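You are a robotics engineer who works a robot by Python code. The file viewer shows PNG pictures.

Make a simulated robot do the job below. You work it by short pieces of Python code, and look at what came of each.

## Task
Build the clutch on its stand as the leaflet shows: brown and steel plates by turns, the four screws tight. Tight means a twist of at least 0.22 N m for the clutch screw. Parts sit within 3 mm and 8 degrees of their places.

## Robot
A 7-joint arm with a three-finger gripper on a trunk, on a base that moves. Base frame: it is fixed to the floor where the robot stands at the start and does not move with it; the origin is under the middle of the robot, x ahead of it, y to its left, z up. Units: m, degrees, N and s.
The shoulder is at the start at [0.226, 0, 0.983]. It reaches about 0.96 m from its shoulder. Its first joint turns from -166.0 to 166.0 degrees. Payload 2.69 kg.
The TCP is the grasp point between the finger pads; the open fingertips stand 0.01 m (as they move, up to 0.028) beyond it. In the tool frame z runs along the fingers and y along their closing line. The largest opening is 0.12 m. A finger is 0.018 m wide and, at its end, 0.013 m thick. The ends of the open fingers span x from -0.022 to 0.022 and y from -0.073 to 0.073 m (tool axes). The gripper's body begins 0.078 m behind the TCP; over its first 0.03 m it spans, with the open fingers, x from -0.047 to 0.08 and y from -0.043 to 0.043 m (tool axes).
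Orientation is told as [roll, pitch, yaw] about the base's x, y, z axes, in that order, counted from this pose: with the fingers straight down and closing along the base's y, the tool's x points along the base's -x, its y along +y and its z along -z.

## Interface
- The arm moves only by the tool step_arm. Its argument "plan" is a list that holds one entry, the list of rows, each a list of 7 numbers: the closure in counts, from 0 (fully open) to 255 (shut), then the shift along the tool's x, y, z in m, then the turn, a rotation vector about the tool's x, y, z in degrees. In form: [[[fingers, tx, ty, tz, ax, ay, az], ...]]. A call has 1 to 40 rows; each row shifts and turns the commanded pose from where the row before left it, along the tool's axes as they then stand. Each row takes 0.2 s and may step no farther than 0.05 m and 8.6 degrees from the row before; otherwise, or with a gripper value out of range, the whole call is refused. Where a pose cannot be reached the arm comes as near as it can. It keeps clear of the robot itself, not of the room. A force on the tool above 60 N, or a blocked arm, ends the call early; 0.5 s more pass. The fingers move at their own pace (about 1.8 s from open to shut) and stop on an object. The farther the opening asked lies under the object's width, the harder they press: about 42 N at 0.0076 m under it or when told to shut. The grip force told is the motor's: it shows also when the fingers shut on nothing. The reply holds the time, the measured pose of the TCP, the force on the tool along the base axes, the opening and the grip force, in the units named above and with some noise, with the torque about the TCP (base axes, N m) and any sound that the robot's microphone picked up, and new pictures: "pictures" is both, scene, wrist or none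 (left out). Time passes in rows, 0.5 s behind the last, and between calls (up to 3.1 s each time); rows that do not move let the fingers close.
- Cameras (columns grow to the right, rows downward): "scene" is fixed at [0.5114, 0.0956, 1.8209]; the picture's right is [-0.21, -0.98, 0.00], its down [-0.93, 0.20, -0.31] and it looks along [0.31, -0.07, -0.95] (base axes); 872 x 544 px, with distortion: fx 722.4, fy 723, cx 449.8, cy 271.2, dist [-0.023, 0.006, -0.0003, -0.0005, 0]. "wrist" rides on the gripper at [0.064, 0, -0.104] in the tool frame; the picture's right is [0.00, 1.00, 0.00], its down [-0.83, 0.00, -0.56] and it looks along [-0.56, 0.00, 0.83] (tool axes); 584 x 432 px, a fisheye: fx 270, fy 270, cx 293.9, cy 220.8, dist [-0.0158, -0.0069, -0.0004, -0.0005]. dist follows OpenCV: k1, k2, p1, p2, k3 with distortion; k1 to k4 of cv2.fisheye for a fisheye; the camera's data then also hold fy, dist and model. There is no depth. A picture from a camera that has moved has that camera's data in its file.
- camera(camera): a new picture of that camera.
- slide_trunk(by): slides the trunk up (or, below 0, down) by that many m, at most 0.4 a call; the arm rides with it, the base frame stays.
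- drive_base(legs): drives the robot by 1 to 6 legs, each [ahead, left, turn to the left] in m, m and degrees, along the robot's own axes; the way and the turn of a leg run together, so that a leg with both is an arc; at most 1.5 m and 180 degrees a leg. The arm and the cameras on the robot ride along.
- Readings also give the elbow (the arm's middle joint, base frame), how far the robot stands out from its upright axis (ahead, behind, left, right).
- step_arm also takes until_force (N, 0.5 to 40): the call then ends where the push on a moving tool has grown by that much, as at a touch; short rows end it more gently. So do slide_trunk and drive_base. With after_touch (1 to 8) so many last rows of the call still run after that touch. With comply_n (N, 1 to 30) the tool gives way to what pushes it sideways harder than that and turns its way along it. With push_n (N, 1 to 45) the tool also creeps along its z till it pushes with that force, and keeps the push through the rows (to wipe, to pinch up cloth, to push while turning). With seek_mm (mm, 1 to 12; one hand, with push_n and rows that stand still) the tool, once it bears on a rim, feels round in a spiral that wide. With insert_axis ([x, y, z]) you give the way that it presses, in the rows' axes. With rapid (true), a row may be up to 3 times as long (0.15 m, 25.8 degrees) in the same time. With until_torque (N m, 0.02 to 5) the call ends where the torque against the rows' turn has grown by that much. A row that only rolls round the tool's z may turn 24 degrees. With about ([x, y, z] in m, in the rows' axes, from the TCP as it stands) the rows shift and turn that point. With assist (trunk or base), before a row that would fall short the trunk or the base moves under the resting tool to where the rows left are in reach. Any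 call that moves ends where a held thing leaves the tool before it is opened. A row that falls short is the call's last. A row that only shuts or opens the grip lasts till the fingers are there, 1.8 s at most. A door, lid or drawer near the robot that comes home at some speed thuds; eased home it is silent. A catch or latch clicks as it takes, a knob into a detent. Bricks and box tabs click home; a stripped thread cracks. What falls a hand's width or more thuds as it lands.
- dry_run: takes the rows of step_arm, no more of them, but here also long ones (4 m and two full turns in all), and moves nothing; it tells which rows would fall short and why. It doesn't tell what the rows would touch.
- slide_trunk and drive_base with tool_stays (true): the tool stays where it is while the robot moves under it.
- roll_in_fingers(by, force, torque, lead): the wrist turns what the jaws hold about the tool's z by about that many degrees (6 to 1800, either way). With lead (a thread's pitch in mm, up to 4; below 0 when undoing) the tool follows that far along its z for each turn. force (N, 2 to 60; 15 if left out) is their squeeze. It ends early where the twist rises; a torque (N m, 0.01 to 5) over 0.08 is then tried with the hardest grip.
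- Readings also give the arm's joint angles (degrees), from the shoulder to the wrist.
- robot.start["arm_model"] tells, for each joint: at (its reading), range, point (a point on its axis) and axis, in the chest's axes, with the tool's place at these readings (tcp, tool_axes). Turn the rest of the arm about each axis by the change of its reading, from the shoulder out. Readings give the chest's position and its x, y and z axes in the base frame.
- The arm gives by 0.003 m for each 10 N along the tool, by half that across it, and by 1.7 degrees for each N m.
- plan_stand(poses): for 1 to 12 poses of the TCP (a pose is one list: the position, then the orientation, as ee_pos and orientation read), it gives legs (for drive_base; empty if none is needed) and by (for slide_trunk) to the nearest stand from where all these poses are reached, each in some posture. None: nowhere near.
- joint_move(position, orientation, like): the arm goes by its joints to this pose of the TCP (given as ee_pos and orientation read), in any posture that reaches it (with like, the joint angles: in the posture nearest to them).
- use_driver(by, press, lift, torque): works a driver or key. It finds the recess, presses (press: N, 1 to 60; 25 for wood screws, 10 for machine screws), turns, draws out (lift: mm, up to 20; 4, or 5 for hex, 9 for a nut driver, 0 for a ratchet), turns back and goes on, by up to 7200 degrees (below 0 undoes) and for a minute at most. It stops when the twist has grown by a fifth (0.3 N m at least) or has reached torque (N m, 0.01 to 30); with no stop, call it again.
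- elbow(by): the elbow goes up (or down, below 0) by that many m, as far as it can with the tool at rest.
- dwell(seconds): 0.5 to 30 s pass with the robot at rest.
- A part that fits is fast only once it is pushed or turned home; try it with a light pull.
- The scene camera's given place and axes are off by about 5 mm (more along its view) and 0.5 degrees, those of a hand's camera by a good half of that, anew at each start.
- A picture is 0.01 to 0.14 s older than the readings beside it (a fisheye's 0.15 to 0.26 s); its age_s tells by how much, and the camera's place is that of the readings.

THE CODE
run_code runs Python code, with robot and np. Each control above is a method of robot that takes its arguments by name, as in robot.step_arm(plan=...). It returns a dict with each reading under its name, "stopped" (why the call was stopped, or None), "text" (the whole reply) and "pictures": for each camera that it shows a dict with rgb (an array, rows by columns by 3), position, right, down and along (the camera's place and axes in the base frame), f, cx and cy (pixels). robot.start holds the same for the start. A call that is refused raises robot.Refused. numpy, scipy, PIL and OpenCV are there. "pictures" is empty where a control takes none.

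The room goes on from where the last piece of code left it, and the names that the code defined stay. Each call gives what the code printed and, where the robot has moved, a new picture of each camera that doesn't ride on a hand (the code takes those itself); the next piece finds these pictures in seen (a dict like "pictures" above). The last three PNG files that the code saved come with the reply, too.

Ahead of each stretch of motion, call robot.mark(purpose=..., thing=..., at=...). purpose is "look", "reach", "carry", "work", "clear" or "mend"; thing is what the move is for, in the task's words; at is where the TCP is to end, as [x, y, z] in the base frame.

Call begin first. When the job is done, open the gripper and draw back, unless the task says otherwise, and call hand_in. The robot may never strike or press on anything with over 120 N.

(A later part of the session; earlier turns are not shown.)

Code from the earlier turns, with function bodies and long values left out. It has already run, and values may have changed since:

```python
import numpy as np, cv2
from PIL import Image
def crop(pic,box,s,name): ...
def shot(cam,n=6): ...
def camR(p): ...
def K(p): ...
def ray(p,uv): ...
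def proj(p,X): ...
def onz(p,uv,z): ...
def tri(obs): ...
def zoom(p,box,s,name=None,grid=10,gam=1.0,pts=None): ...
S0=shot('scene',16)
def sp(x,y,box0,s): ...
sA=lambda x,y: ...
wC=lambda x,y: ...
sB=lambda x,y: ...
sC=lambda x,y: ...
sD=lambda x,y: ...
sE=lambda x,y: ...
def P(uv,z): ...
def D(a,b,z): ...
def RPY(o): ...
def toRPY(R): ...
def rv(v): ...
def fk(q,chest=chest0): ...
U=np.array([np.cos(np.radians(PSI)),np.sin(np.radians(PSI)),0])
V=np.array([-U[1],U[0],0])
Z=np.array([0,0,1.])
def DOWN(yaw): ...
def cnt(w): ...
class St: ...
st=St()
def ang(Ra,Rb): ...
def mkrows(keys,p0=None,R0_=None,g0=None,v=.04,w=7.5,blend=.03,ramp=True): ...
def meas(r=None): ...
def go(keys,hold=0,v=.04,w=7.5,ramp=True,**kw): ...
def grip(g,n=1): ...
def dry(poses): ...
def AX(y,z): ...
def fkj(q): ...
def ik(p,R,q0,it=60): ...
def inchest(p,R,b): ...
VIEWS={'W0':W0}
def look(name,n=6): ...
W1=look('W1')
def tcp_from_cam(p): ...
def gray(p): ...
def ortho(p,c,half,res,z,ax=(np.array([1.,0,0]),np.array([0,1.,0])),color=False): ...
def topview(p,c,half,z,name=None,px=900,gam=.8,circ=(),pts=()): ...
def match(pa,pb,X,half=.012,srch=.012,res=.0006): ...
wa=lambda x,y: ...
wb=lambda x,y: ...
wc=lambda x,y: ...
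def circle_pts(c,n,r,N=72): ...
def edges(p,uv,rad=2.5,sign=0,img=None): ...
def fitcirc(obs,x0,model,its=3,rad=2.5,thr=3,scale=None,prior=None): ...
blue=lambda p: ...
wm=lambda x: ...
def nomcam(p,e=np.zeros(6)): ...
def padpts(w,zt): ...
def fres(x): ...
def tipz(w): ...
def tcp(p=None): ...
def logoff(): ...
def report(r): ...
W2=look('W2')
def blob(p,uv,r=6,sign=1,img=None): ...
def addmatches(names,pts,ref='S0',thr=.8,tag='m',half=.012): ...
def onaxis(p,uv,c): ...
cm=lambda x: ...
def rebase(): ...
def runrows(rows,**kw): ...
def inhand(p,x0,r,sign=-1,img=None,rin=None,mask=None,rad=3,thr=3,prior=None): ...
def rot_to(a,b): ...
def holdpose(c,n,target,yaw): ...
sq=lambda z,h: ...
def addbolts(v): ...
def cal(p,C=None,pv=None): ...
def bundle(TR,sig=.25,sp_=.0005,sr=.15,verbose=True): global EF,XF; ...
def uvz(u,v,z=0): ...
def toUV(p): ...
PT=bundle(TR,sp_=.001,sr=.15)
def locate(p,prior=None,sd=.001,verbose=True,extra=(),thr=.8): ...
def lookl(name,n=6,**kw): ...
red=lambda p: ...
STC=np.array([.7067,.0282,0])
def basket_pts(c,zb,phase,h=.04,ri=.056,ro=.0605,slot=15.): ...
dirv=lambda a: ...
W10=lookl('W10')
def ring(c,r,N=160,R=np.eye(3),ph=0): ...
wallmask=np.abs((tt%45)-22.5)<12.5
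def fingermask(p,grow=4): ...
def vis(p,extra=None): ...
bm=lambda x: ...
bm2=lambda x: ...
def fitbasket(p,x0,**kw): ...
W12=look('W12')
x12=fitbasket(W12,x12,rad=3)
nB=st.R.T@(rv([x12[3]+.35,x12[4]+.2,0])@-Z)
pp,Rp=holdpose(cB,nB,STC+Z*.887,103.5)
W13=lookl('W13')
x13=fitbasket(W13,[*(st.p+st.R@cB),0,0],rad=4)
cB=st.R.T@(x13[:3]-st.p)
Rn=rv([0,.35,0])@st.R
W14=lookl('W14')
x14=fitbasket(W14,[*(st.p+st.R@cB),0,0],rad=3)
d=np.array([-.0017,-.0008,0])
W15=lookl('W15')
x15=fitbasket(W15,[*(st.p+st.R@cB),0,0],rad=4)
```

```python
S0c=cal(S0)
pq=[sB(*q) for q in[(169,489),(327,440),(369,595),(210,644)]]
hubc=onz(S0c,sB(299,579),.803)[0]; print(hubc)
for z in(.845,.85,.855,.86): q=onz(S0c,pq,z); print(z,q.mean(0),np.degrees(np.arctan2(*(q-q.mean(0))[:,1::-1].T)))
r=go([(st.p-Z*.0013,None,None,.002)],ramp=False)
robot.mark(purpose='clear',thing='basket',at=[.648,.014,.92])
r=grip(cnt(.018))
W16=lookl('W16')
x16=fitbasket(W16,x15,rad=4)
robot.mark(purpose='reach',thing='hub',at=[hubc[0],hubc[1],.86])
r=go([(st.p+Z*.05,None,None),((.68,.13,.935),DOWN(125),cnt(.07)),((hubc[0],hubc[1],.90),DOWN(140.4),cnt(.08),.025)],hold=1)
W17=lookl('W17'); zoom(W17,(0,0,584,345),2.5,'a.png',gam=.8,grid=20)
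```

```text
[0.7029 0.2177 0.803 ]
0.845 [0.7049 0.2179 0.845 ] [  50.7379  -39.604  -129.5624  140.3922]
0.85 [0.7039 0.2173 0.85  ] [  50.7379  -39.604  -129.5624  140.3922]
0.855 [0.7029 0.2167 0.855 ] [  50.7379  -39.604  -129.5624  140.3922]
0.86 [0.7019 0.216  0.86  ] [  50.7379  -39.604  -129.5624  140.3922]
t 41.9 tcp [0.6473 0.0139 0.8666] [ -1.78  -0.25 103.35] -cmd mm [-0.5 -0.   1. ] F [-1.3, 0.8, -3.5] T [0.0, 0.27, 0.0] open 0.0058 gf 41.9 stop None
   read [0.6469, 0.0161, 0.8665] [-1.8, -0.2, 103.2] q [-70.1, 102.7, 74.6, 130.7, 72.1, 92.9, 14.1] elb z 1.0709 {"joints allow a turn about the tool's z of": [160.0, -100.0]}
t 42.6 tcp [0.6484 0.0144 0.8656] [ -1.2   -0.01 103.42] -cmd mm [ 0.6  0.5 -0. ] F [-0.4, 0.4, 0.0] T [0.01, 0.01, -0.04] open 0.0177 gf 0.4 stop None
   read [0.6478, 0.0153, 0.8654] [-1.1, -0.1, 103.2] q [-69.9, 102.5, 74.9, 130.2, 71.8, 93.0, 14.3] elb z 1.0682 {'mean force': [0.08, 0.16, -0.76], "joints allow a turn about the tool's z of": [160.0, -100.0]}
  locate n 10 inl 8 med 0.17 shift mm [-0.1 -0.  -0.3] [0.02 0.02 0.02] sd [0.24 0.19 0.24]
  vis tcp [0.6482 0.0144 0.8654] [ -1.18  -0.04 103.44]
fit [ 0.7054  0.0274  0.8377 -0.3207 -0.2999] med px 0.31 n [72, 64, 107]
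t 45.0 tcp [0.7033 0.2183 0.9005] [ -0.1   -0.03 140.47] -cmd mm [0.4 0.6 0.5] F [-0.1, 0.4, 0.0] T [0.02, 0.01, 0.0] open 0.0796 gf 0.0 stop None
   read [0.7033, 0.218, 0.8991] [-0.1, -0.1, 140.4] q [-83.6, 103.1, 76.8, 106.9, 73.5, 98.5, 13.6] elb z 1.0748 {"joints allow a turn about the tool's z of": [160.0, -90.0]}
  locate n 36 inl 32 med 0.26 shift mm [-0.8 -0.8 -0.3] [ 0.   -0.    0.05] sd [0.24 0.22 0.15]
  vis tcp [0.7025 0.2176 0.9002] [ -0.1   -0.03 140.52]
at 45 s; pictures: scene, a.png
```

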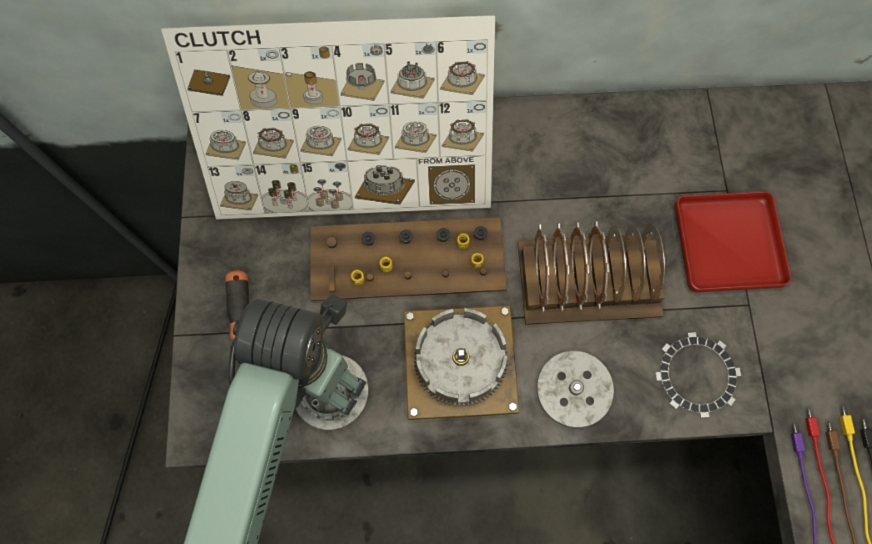

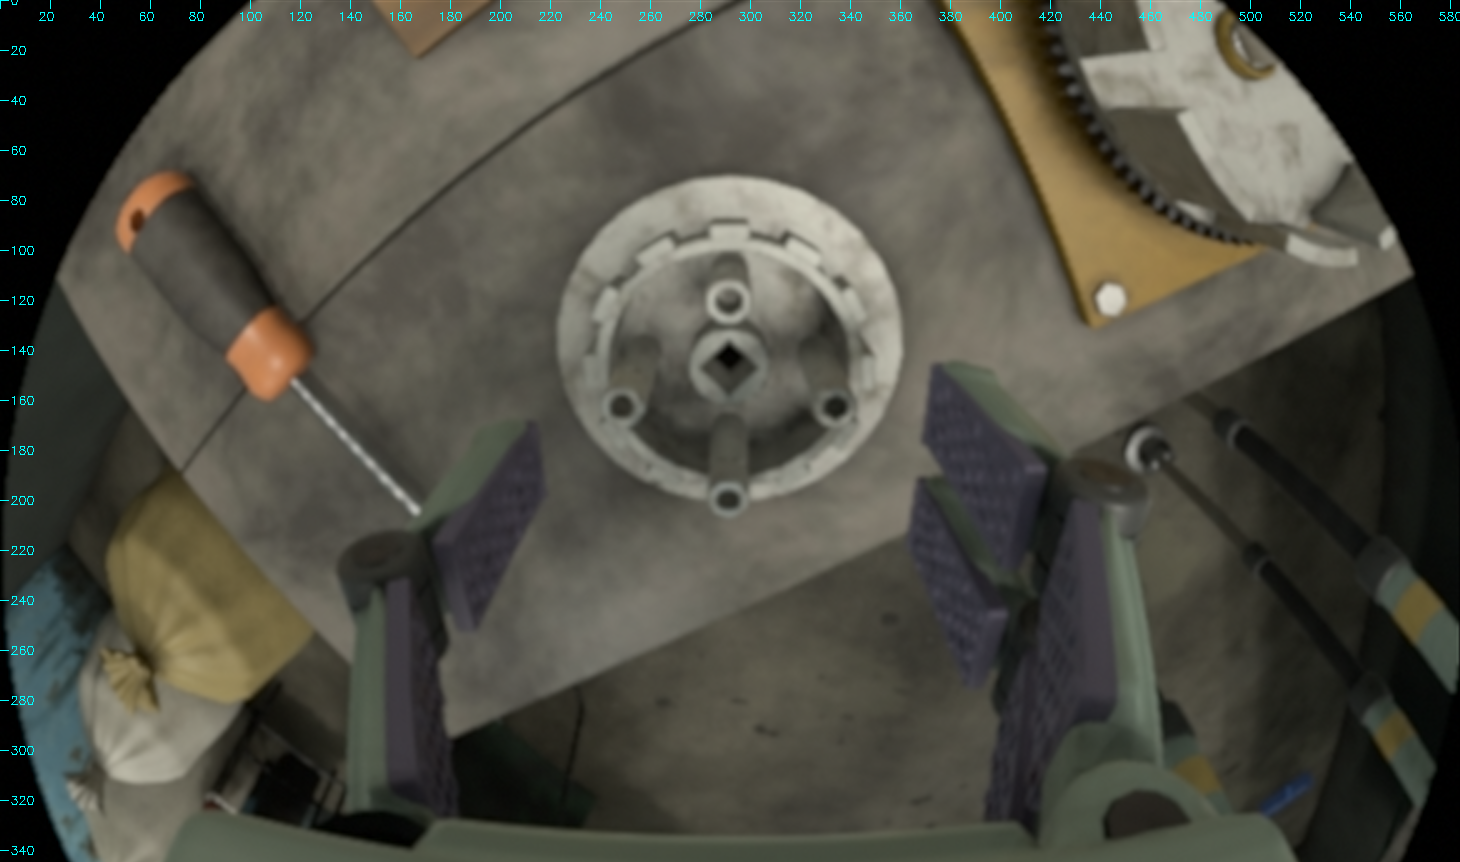

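```python
S1=shot('scene',12); VIEWS['S1']=S1
hm=lambda x:[ring(np.r_[x[:3]]+x[3]*dirv(x[4]+90*k),x[5],40) for k in range(4)]+[ring(np.r_[x[:3]]+x[3]*dirv(x[4]+90*k),x[6],40) for k in range(4)]
xhub=fitcirc([(p,i,1 if i>3 else -1,None,None) for p in(W17,S0) for i in range(8)],[.7035,.2173,.851,.026,50.5,.005,.003],hm,rad=2)
dm=lambda x:[ring([x[0],x[1],x[2]],x[3]),ring([x[0],x[1],x[4]],x[5])]
xd=fitcirc([(p,i,s,None,None) for p in(W17,S0) for i,s in[(0,-1),(1,1)]],[*xhub[:2],.803,.054,.827,.036],dm,rad=2.5)
A=topview(cal(W17),xd[:2],.06,xd[4],px=800,circ=[(xd[:2],r_) for r_ in(.036,.039,.042)],gam=1); B=topview(cal(W17),xd[:2],.06,xhub[2],px=800,circ=[(xhub[:2]+xhub[3]*dirv(xhub[4]+90*k)[:2],.005) for k in range(4)],gam=1)
Image.fromarray(np.hstack([A,B])).save('a.png')
bs=lambda x:[ring([x[0],x[1],.8695],x[2],ph=-9.04),ring([x[0],x[1],.8695],x[3],ph=-9.04)]
xs1=fitcirc([(S1,0,1,None,vis(S1,wallmask)),(S1,1,-1,None,vis(S1,wallmask))],[*STC[:2],.057,.062],bs,rad=1.5)
topview(cal(S1),STC,.075,.8695,'b.png',px=900,circ=[(STC,.0575),(STC,.062)],gam=1)
zoom(W17,(215,60,370,215),7,'c.png',gam=1)
```

```text
fit [ 0.704   0.2174  0.8505  0.026  50.403   0.0051  0.003 ] med px 0.1 n [37, 39, 32, 40, 40, 40, 40, 40, 35, 38, 36, 34, 31, 36, 37, 33]
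fit [0.7041 0.2174 0.8026 0.0537 0.8219 0.0342] med px 0.13 n [155, 141, 160, 154]
fit [0.7059 0.0283 0.0573 0.0617] med px 0.1 n [88, 88]
at 45 s; pictures: a.png, b.png, c.png
```

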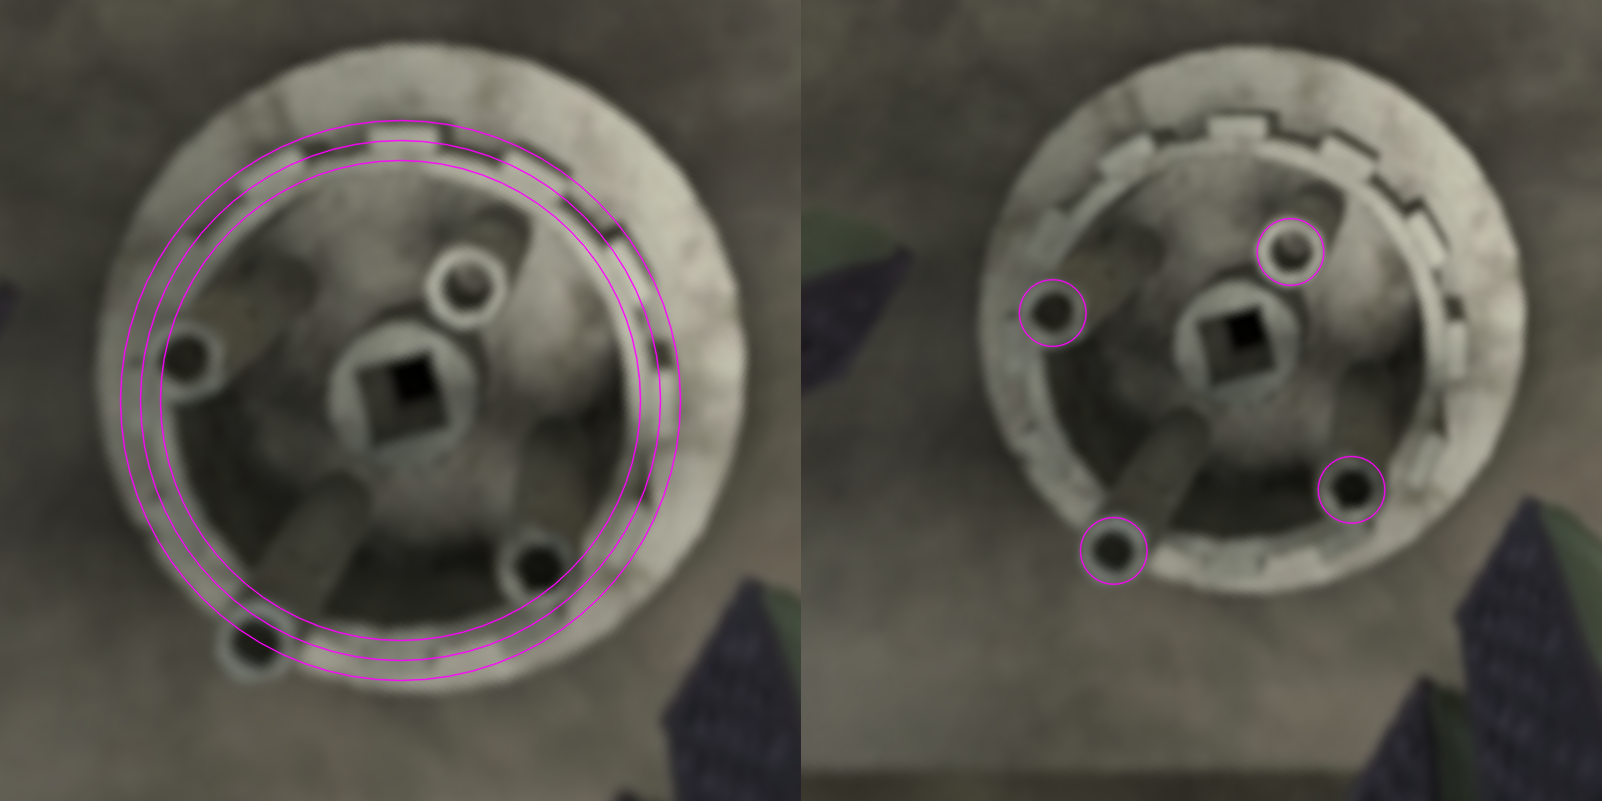

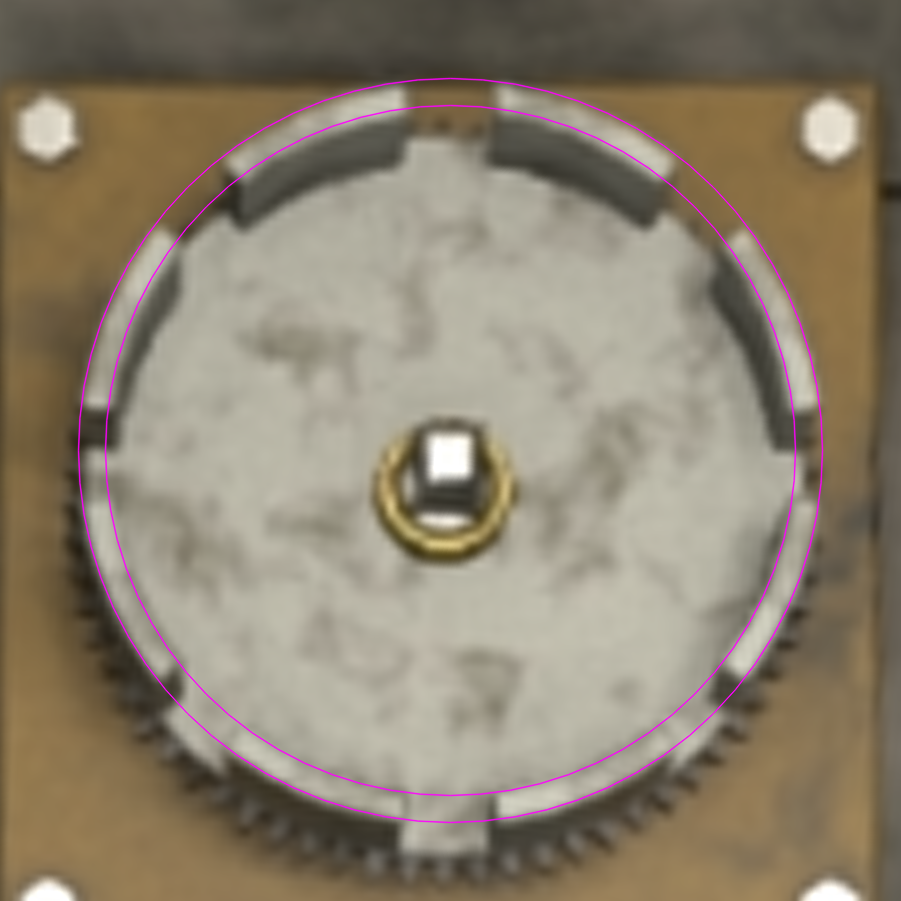

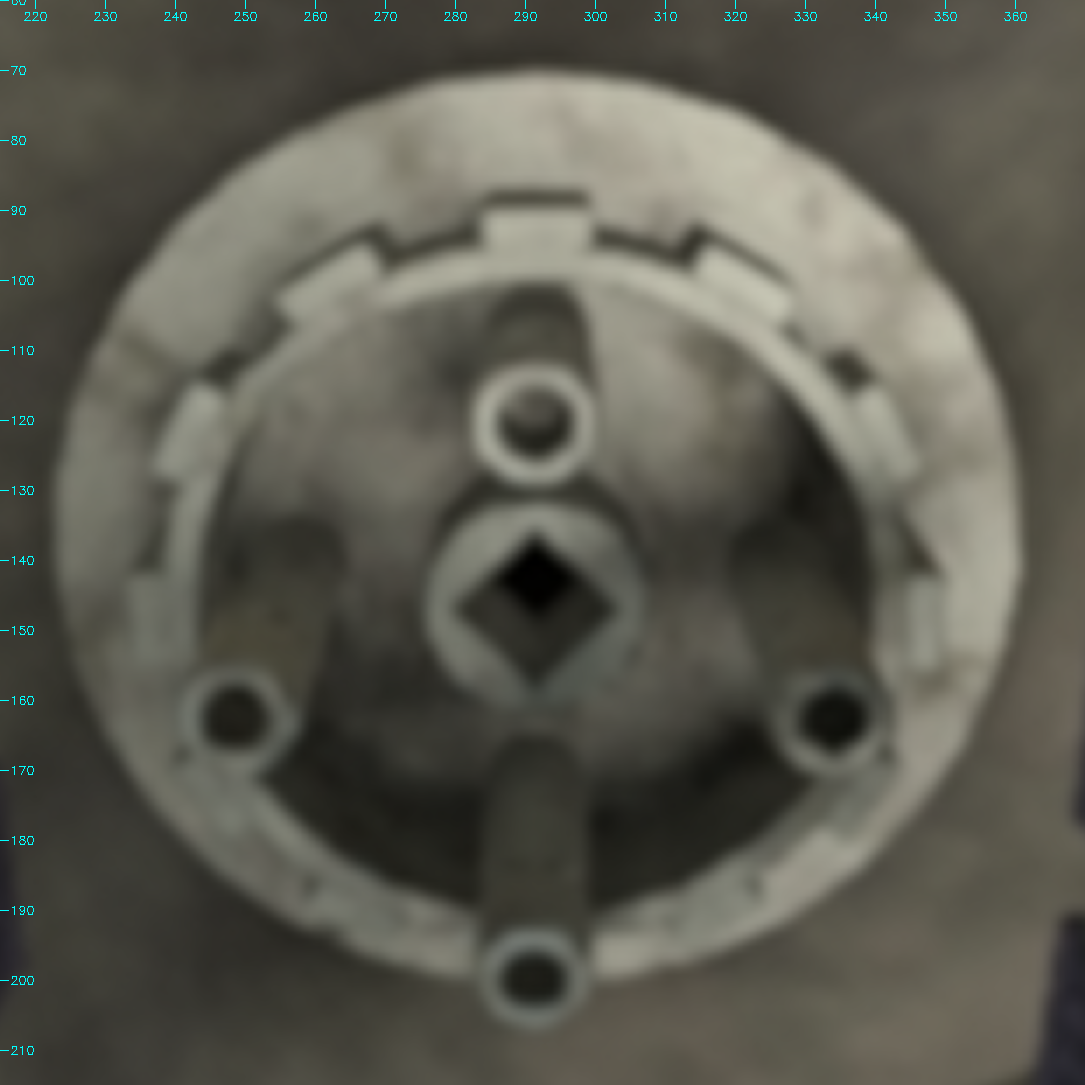

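```python
hp=np.r_[xhub[:2],.8545]
r=go([(hp+Z*.015,DOWN(140.4),cnt(.074),.025),(hp,None,cnt(.072),.012)])
if not r['stopped']: r=grip(cnt(.0545))
W18=lookl('W18')
def hm2(x):
    R=rv([x[4],x[5],0]); c=np.array(x[:3])
    return [ring(c+R@(.026*dirv(x[3]+90*k)),rr,40,R) for rr in(.0051,.003) for k in range(4)]+[ring(c+R@[0,0,-.0479],.0537,120,R),ring(c+R@[0,0,-.0286],.0342,120,R)]
def fithub(p,x0,rad=2.5,flange=True): return fitcirc([(p,i,s,None,vis(p)) for i,s in enumerate([-1]*4+[1]*4+[-1,1]) if flange or i!=8],x0,hm2,rad=rad)
x18=fithub(W18,[*xhub[:3],50.4,0,0]); print('in hand',st.R.T@(x18[:3]-st.p))
zoom(W18,(180,70,410,280),5,'a.png',gam=.8,pts=proj(cal(W18),np.vstack(hm2(x18))))
```

```text
t 46.3 tcp [0.7048 0.2172 0.8559] [ -0.1   -0.11 140.49] -cmd mm [ 0.8 -0.1  1.4] F [0.6, -0.4, -0.2] T [0.0, -0.01, 0.01] open 0.0728 gf 0.1 stop None
   read [0.7041, 0.219, 0.855] [-0.2, -0.1, 140.4] q [-83.8, 100.1, 81.0, 109.1, 77.7, 95.1, 13.0] elb z 1.0509 {"joints allow a turn about the tool's z of": [160.0, -140.0]}
t 47.5 tcp [0.7047 0.2172 0.8561] [ -0.12  -0.1  140.48] -cmd mm [ 0.8 -0.2  1.6] F [-0.5, -1.0, -0.6] T [0.0, -0.04, 0.01] open 0.0607 gf 32.7 stop None
   read [0.704, 0.219, 0.8552] [-0.2, -0.1, 140.3] q [-83.8, 100.1, 81.0, 109.1, 77.7, 95.1, 13.0] elb z 1.0509 {'mean force': [-0.19, 0.01, 0.41], "joints allow a turn about the tool's z of": [160.0, -140.0]}
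  locate n 29 inl 26 med 0.32 shift mm [ 0.1  0.7 -0.8] [ 0.03 -0.06 -0.04] sd [0.2  0.17 0.14]
  vis tcp [0.705  0.218  0.8552] [ -0.18  -0.07 140.44]
fit [ 0.7044  0.2175  0.851  50.5739  0.0988 -0.0133] med px 0.2 n [12, 40, 6, 38, 15, 40, 0, 40, 74, 74]
in hand [-0.0001  0.0007  0.0042]
at 48 s; pictures: scene, a.png
```

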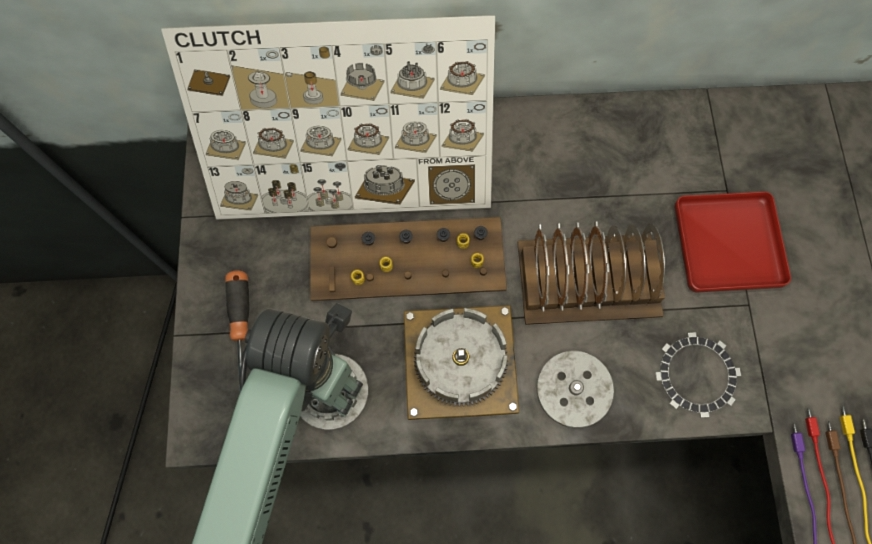

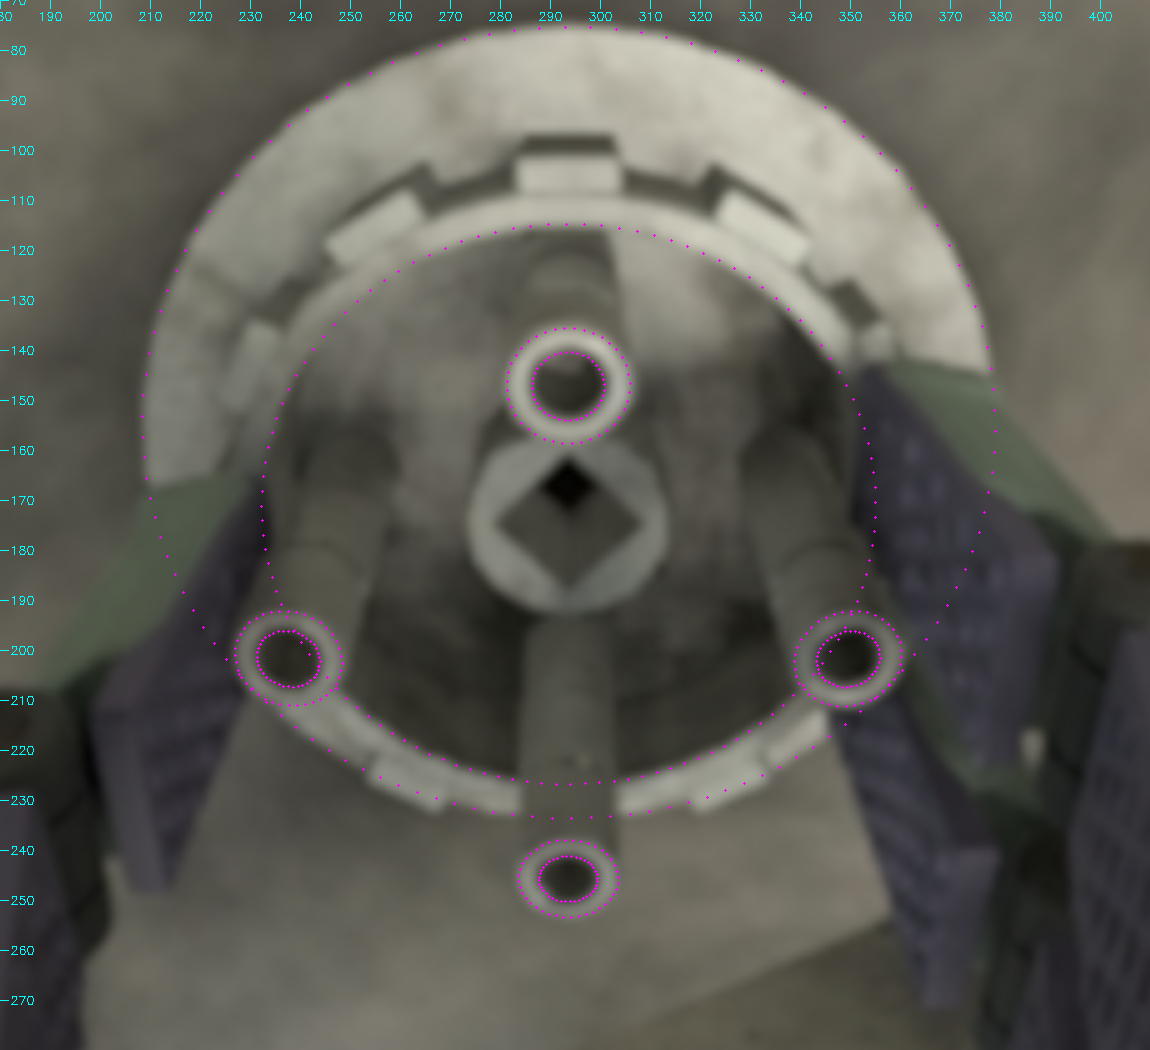

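```python
cH=st.R.T@(x18[:3]-st.p); STC=np.array([.7065,.0282,0])
robot.mark(purpose='carry',thing='hub',at=[.7065,.0282,.8975])
Rh=DOWN(125.75); pp=STC+Z*.927-Rh@cH
r=go([(st.p+Z*.02,None,None,.02),(st.p+Z*.085-V*.02,None,None),(pp+Z*.015+V*.02,Rh,None),(pp,Rh,None,.02)],hold=1)
W19=lookl('W19')
x19=fithub(W19,[*(st.p+st.R@cH),35.9,0,0]); print('in hand',st.R.T@(x19[:3]-st.p),'bottom',x19[:3]+rv([x19[4],x19[5],0])@[0,0,-.0513])
zoom(W19,(130,20,450,300),4,'a.png',gam=.8,pts=proj(cal(W19),np.vstack(hm2(x19)+[basket_pts(STC,0,-9.04,.870,.0573,.0617)])))
```

```text
t 50.1 tcp [0.7064 0.0299 0.9308] [  0.29   0.03 126.01] -cmd mm [-0.8  1.3 -0.4] F [-0.6, 0.6, -1.8] T [0.02, -0.03, 0.01] open 0.0607 gf 31.5 stop None
   read [0.7057, 0.0299, 0.9304] [0.3, 0.1, 125.8] q [-65.9, 109.2, 73.2, 114.1, 65.1, 96.6, 1.7] elb z 1.1135 {"joints allow a turn about the tool's z of": [170.0, -70.0]}
  locate n 47 inl 44 med 0.25 shift mm [-0.6 -0.5  0.5] [-0.02  0.05 -0.06] sd [0.26 0.23 0.14]
  vis tcp [0.7057 0.0294 0.9314] [  0.35   0.02 125.95]
fit [ 0.705   0.029   0.9269 36.1787 -0.0717  0.3892] med px 0.3 n [11, 14, 6, 39, 16, 40, 0, 40, 66, 71]
in hand [-0.0001  0.0008  0.0045] bottom [0.7046 0.0289 0.8756]
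at 50 s; pictures: scene, a.png
```

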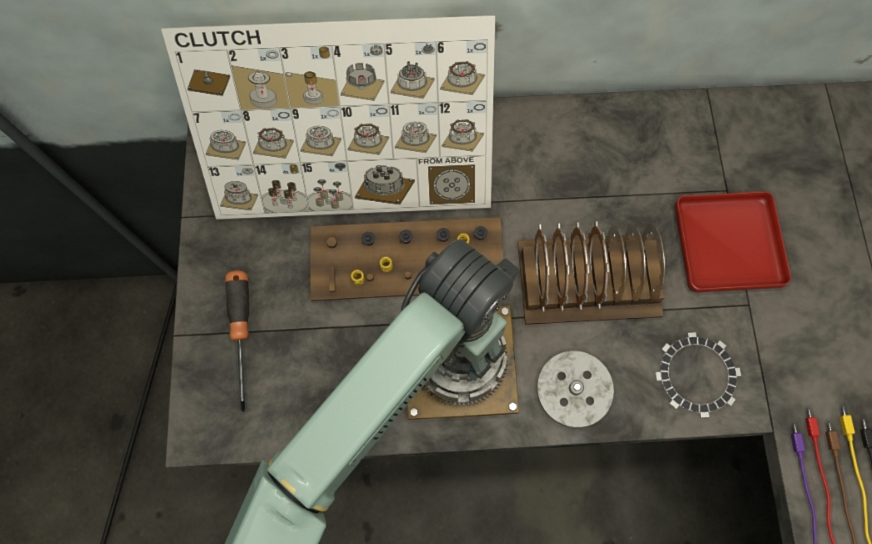

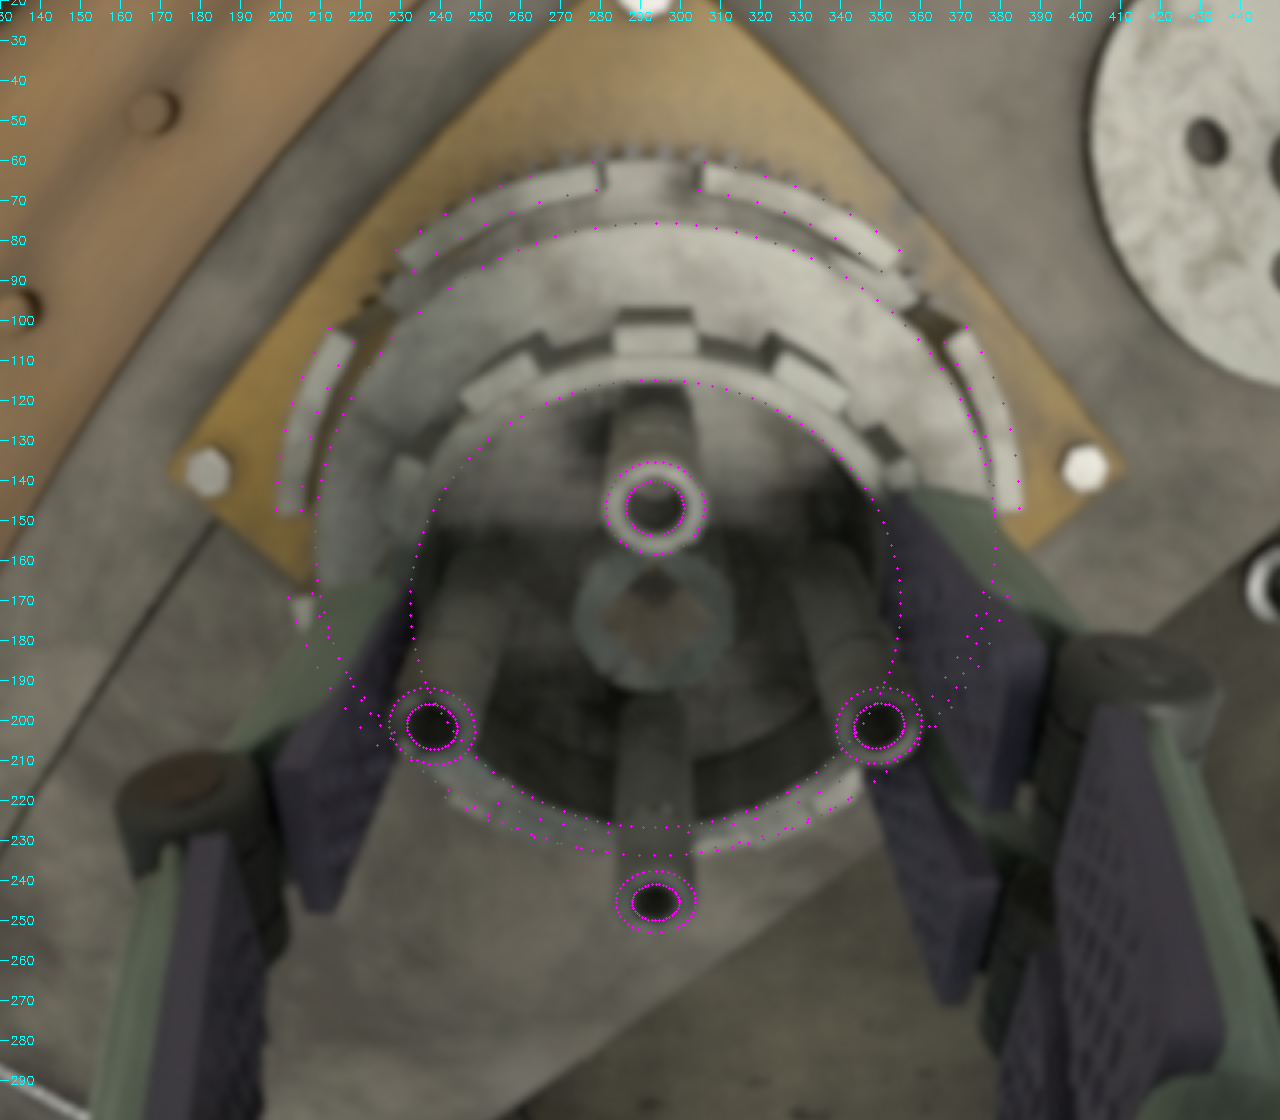

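```python
d=np.array([.0017,-.0007,0]); Rn=rv([0,0,-.3])@st.R
r=go([(st.p+d-Z*.004,Rn,None,.004),(st.p+d-Z*.0365,None,None,.004)],ramp=False,until_force=8,comply_n=2)
W20=lookl('W20')
x20=fithub(W20,[*(st.p+st.R@cH),35.9,0,0]); print('in hand',st.R.T@(x20[:3]-st.p),'bottom',x20[:3]+rv([x20[4],x20[5],0])@[0,0,-.0513])
zoom(W20,(130,20,450,300),4,'a.png',gam=.8,pts=proj(cal(W20),np.vstack(hm2(x20)+[basket_pts(STC,0,-9.04,.870,.0573,.0617)])))
```

```text
t 52.9 tcp [0.7078 0.0285 0.8991] [  0.15   0.12 125.47] -cmd mm [ 0.4 -0.1  4.2] F [0.9, 0.5, 1.3] T [0.03, -0.04, 0.03] open 0.0607 gf 31.6 stop stopped in row 10: the force on the tool changed by as much as was asked; the commanded pose now lies on the row's line, as far along as the tool got
   read [0.7064, 0.0296, 0.8994] [0.3, 0.0, 125.3] q [-65.8, 107.1, 76.5, 116.3, 68.4, 94.0, 1.4] elb z 1.0945 {"joints allow a turn about the tool's z of": [170.0, -100.0], 'stopped in row 10': "the force on the tool changed by as much as was asked; the commanded pose now lies on the row's line, as far along as the tool got"}
  locate n 42 inl 38 med 0.28 shift mm [-0.5  0.1 -0.1] [-0.    0.04 -0.02] sd [0.24 0.22 0.13]
  vis tcp [0.7072 0.0286 0.899 ] [  0.19   0.1  125.45]
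fit [ 0.7064  0.0282  0.8945 35.709   0.1136  0.2211] med px 0.3 n [7, 28, 6, 40, 16, 40, 0, 40, 64, 73]
in hand [-0.0001  0.0008  0.0045] bottom [0.7062 0.0283 0.8432]
at 53 s; pictures: scene, a.png
```

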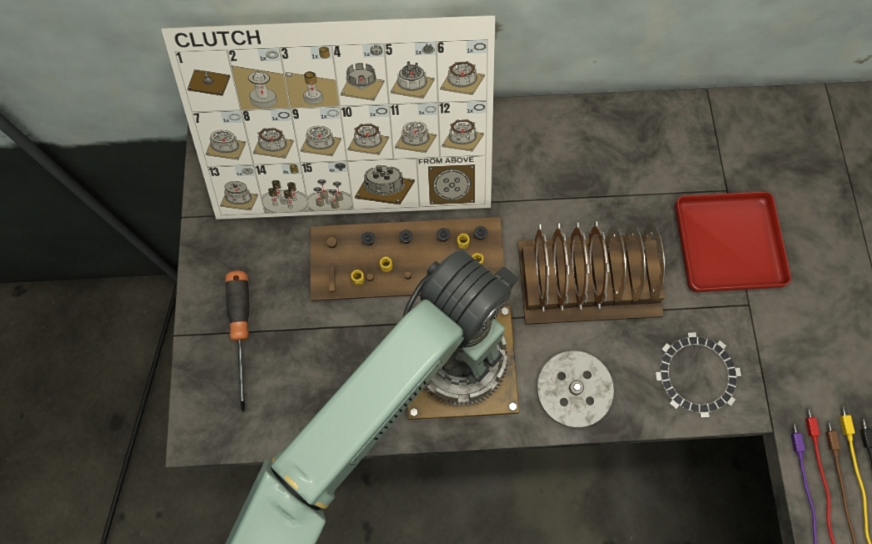

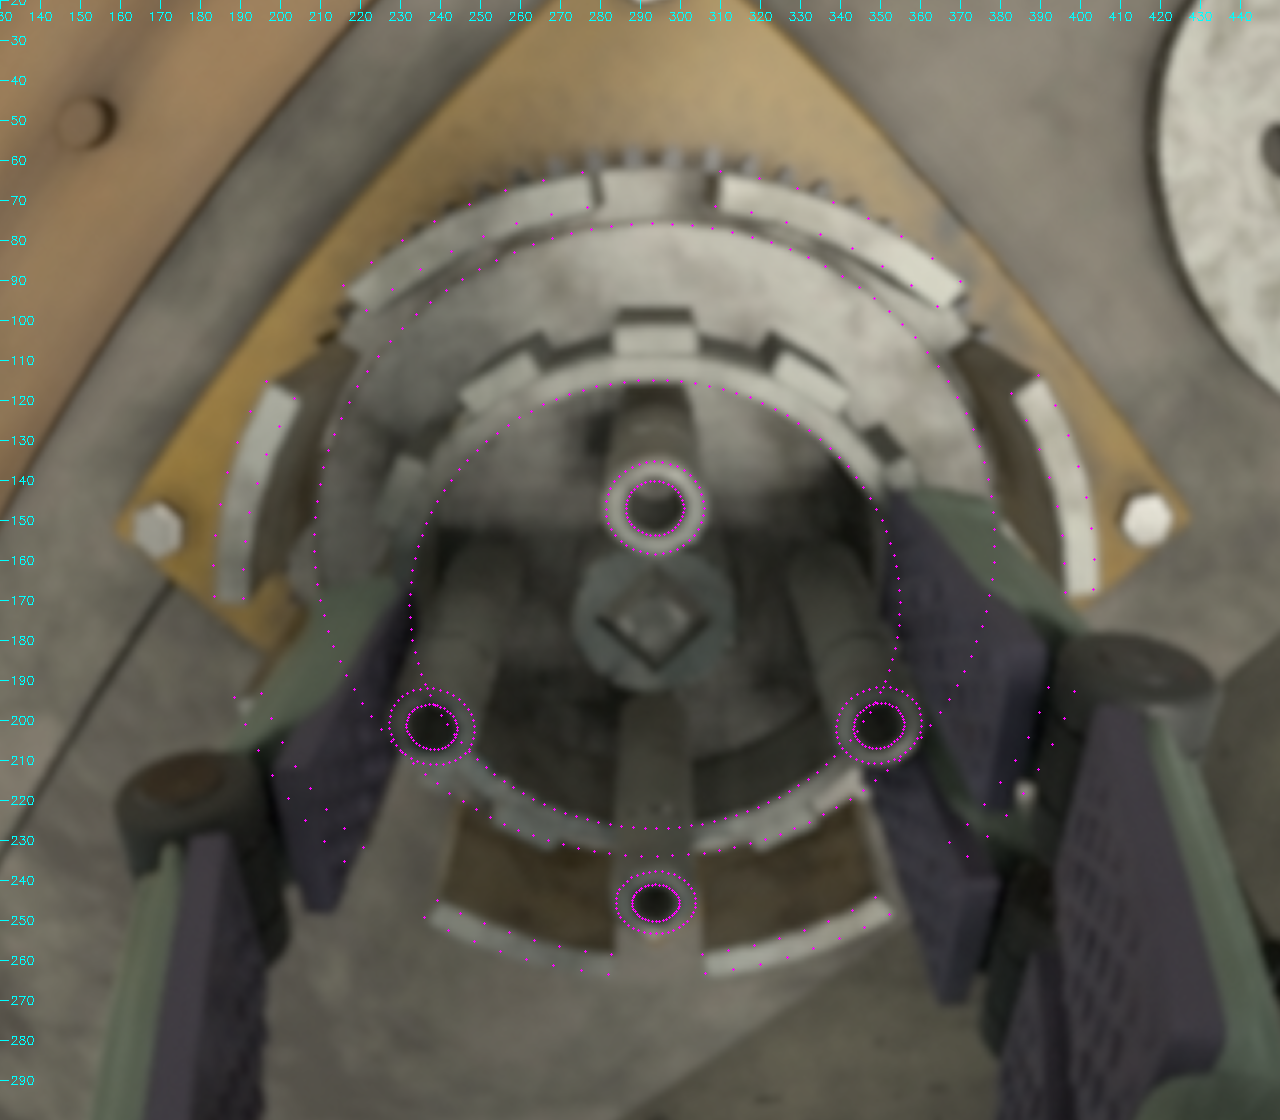

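```python
for k in('top1','top2','top3','top4','tab1','tab2','tab3','tab4'): print(k,toUV(PT[k]))
def faceview(p,c,half=.07,px=700,ax=(U,-Z),gam=.7,circ=()):
    res=2*half/px; im=ortho(p,c,half,res,c[2],ax,True); im=(np.clip(im/255,0,1)**gam*255).astype(np.uint8).copy(); n=im.shape[0]//2
    for r_ in circ: cv2.circle(im,(n,n),int(round(r_/res)),(255,0,255),1,cv2.LINE_AA)
    return im
# improve W10 with known points of the board
W10['pv']=np.r_[W10['pv'][:2],W10['pv'][2]+.0015,0,0,0]
VP=[.0190-.0266*i for i in range(7)]
ims=[faceview(cal(p),uvz(.811,VP[i],.863),circ=(.043,.054),px=520) for p,i in[(W1,3),(W1,4),(W1,5),(W1,6),(S0,6),(W2,0)]]
Image.fromarray(np.vstack([np.hstack(ims[:3]),np.hstack(ims[3:])])).save('a.png')
zoom(W12,(330,0,584,330),4,'b.png',gam=.7,grid=20)
zoom(W10,(380,60,584,330),5,'c.png',gam=.7,grid=20)
```

```text
top1 [0.7854 0.0184 0.9207]
top2 [ 0.7855 -0.0085  0.9196]
top3 [ 0.7851 -0.0349  0.9207]
top4 [ 0.7852 -0.0615  0.9205]
tab1 [0.7532 0.0184 0.8464]
tab2 [ 0.7533 -0.0084  0.8464]
tab3 [ 0.7531 -0.0346  0.8469]
tab4 [ 0.7532 -0.0612  0.8467]
at 53 s; pictures: a.png, b.png, c.png
```

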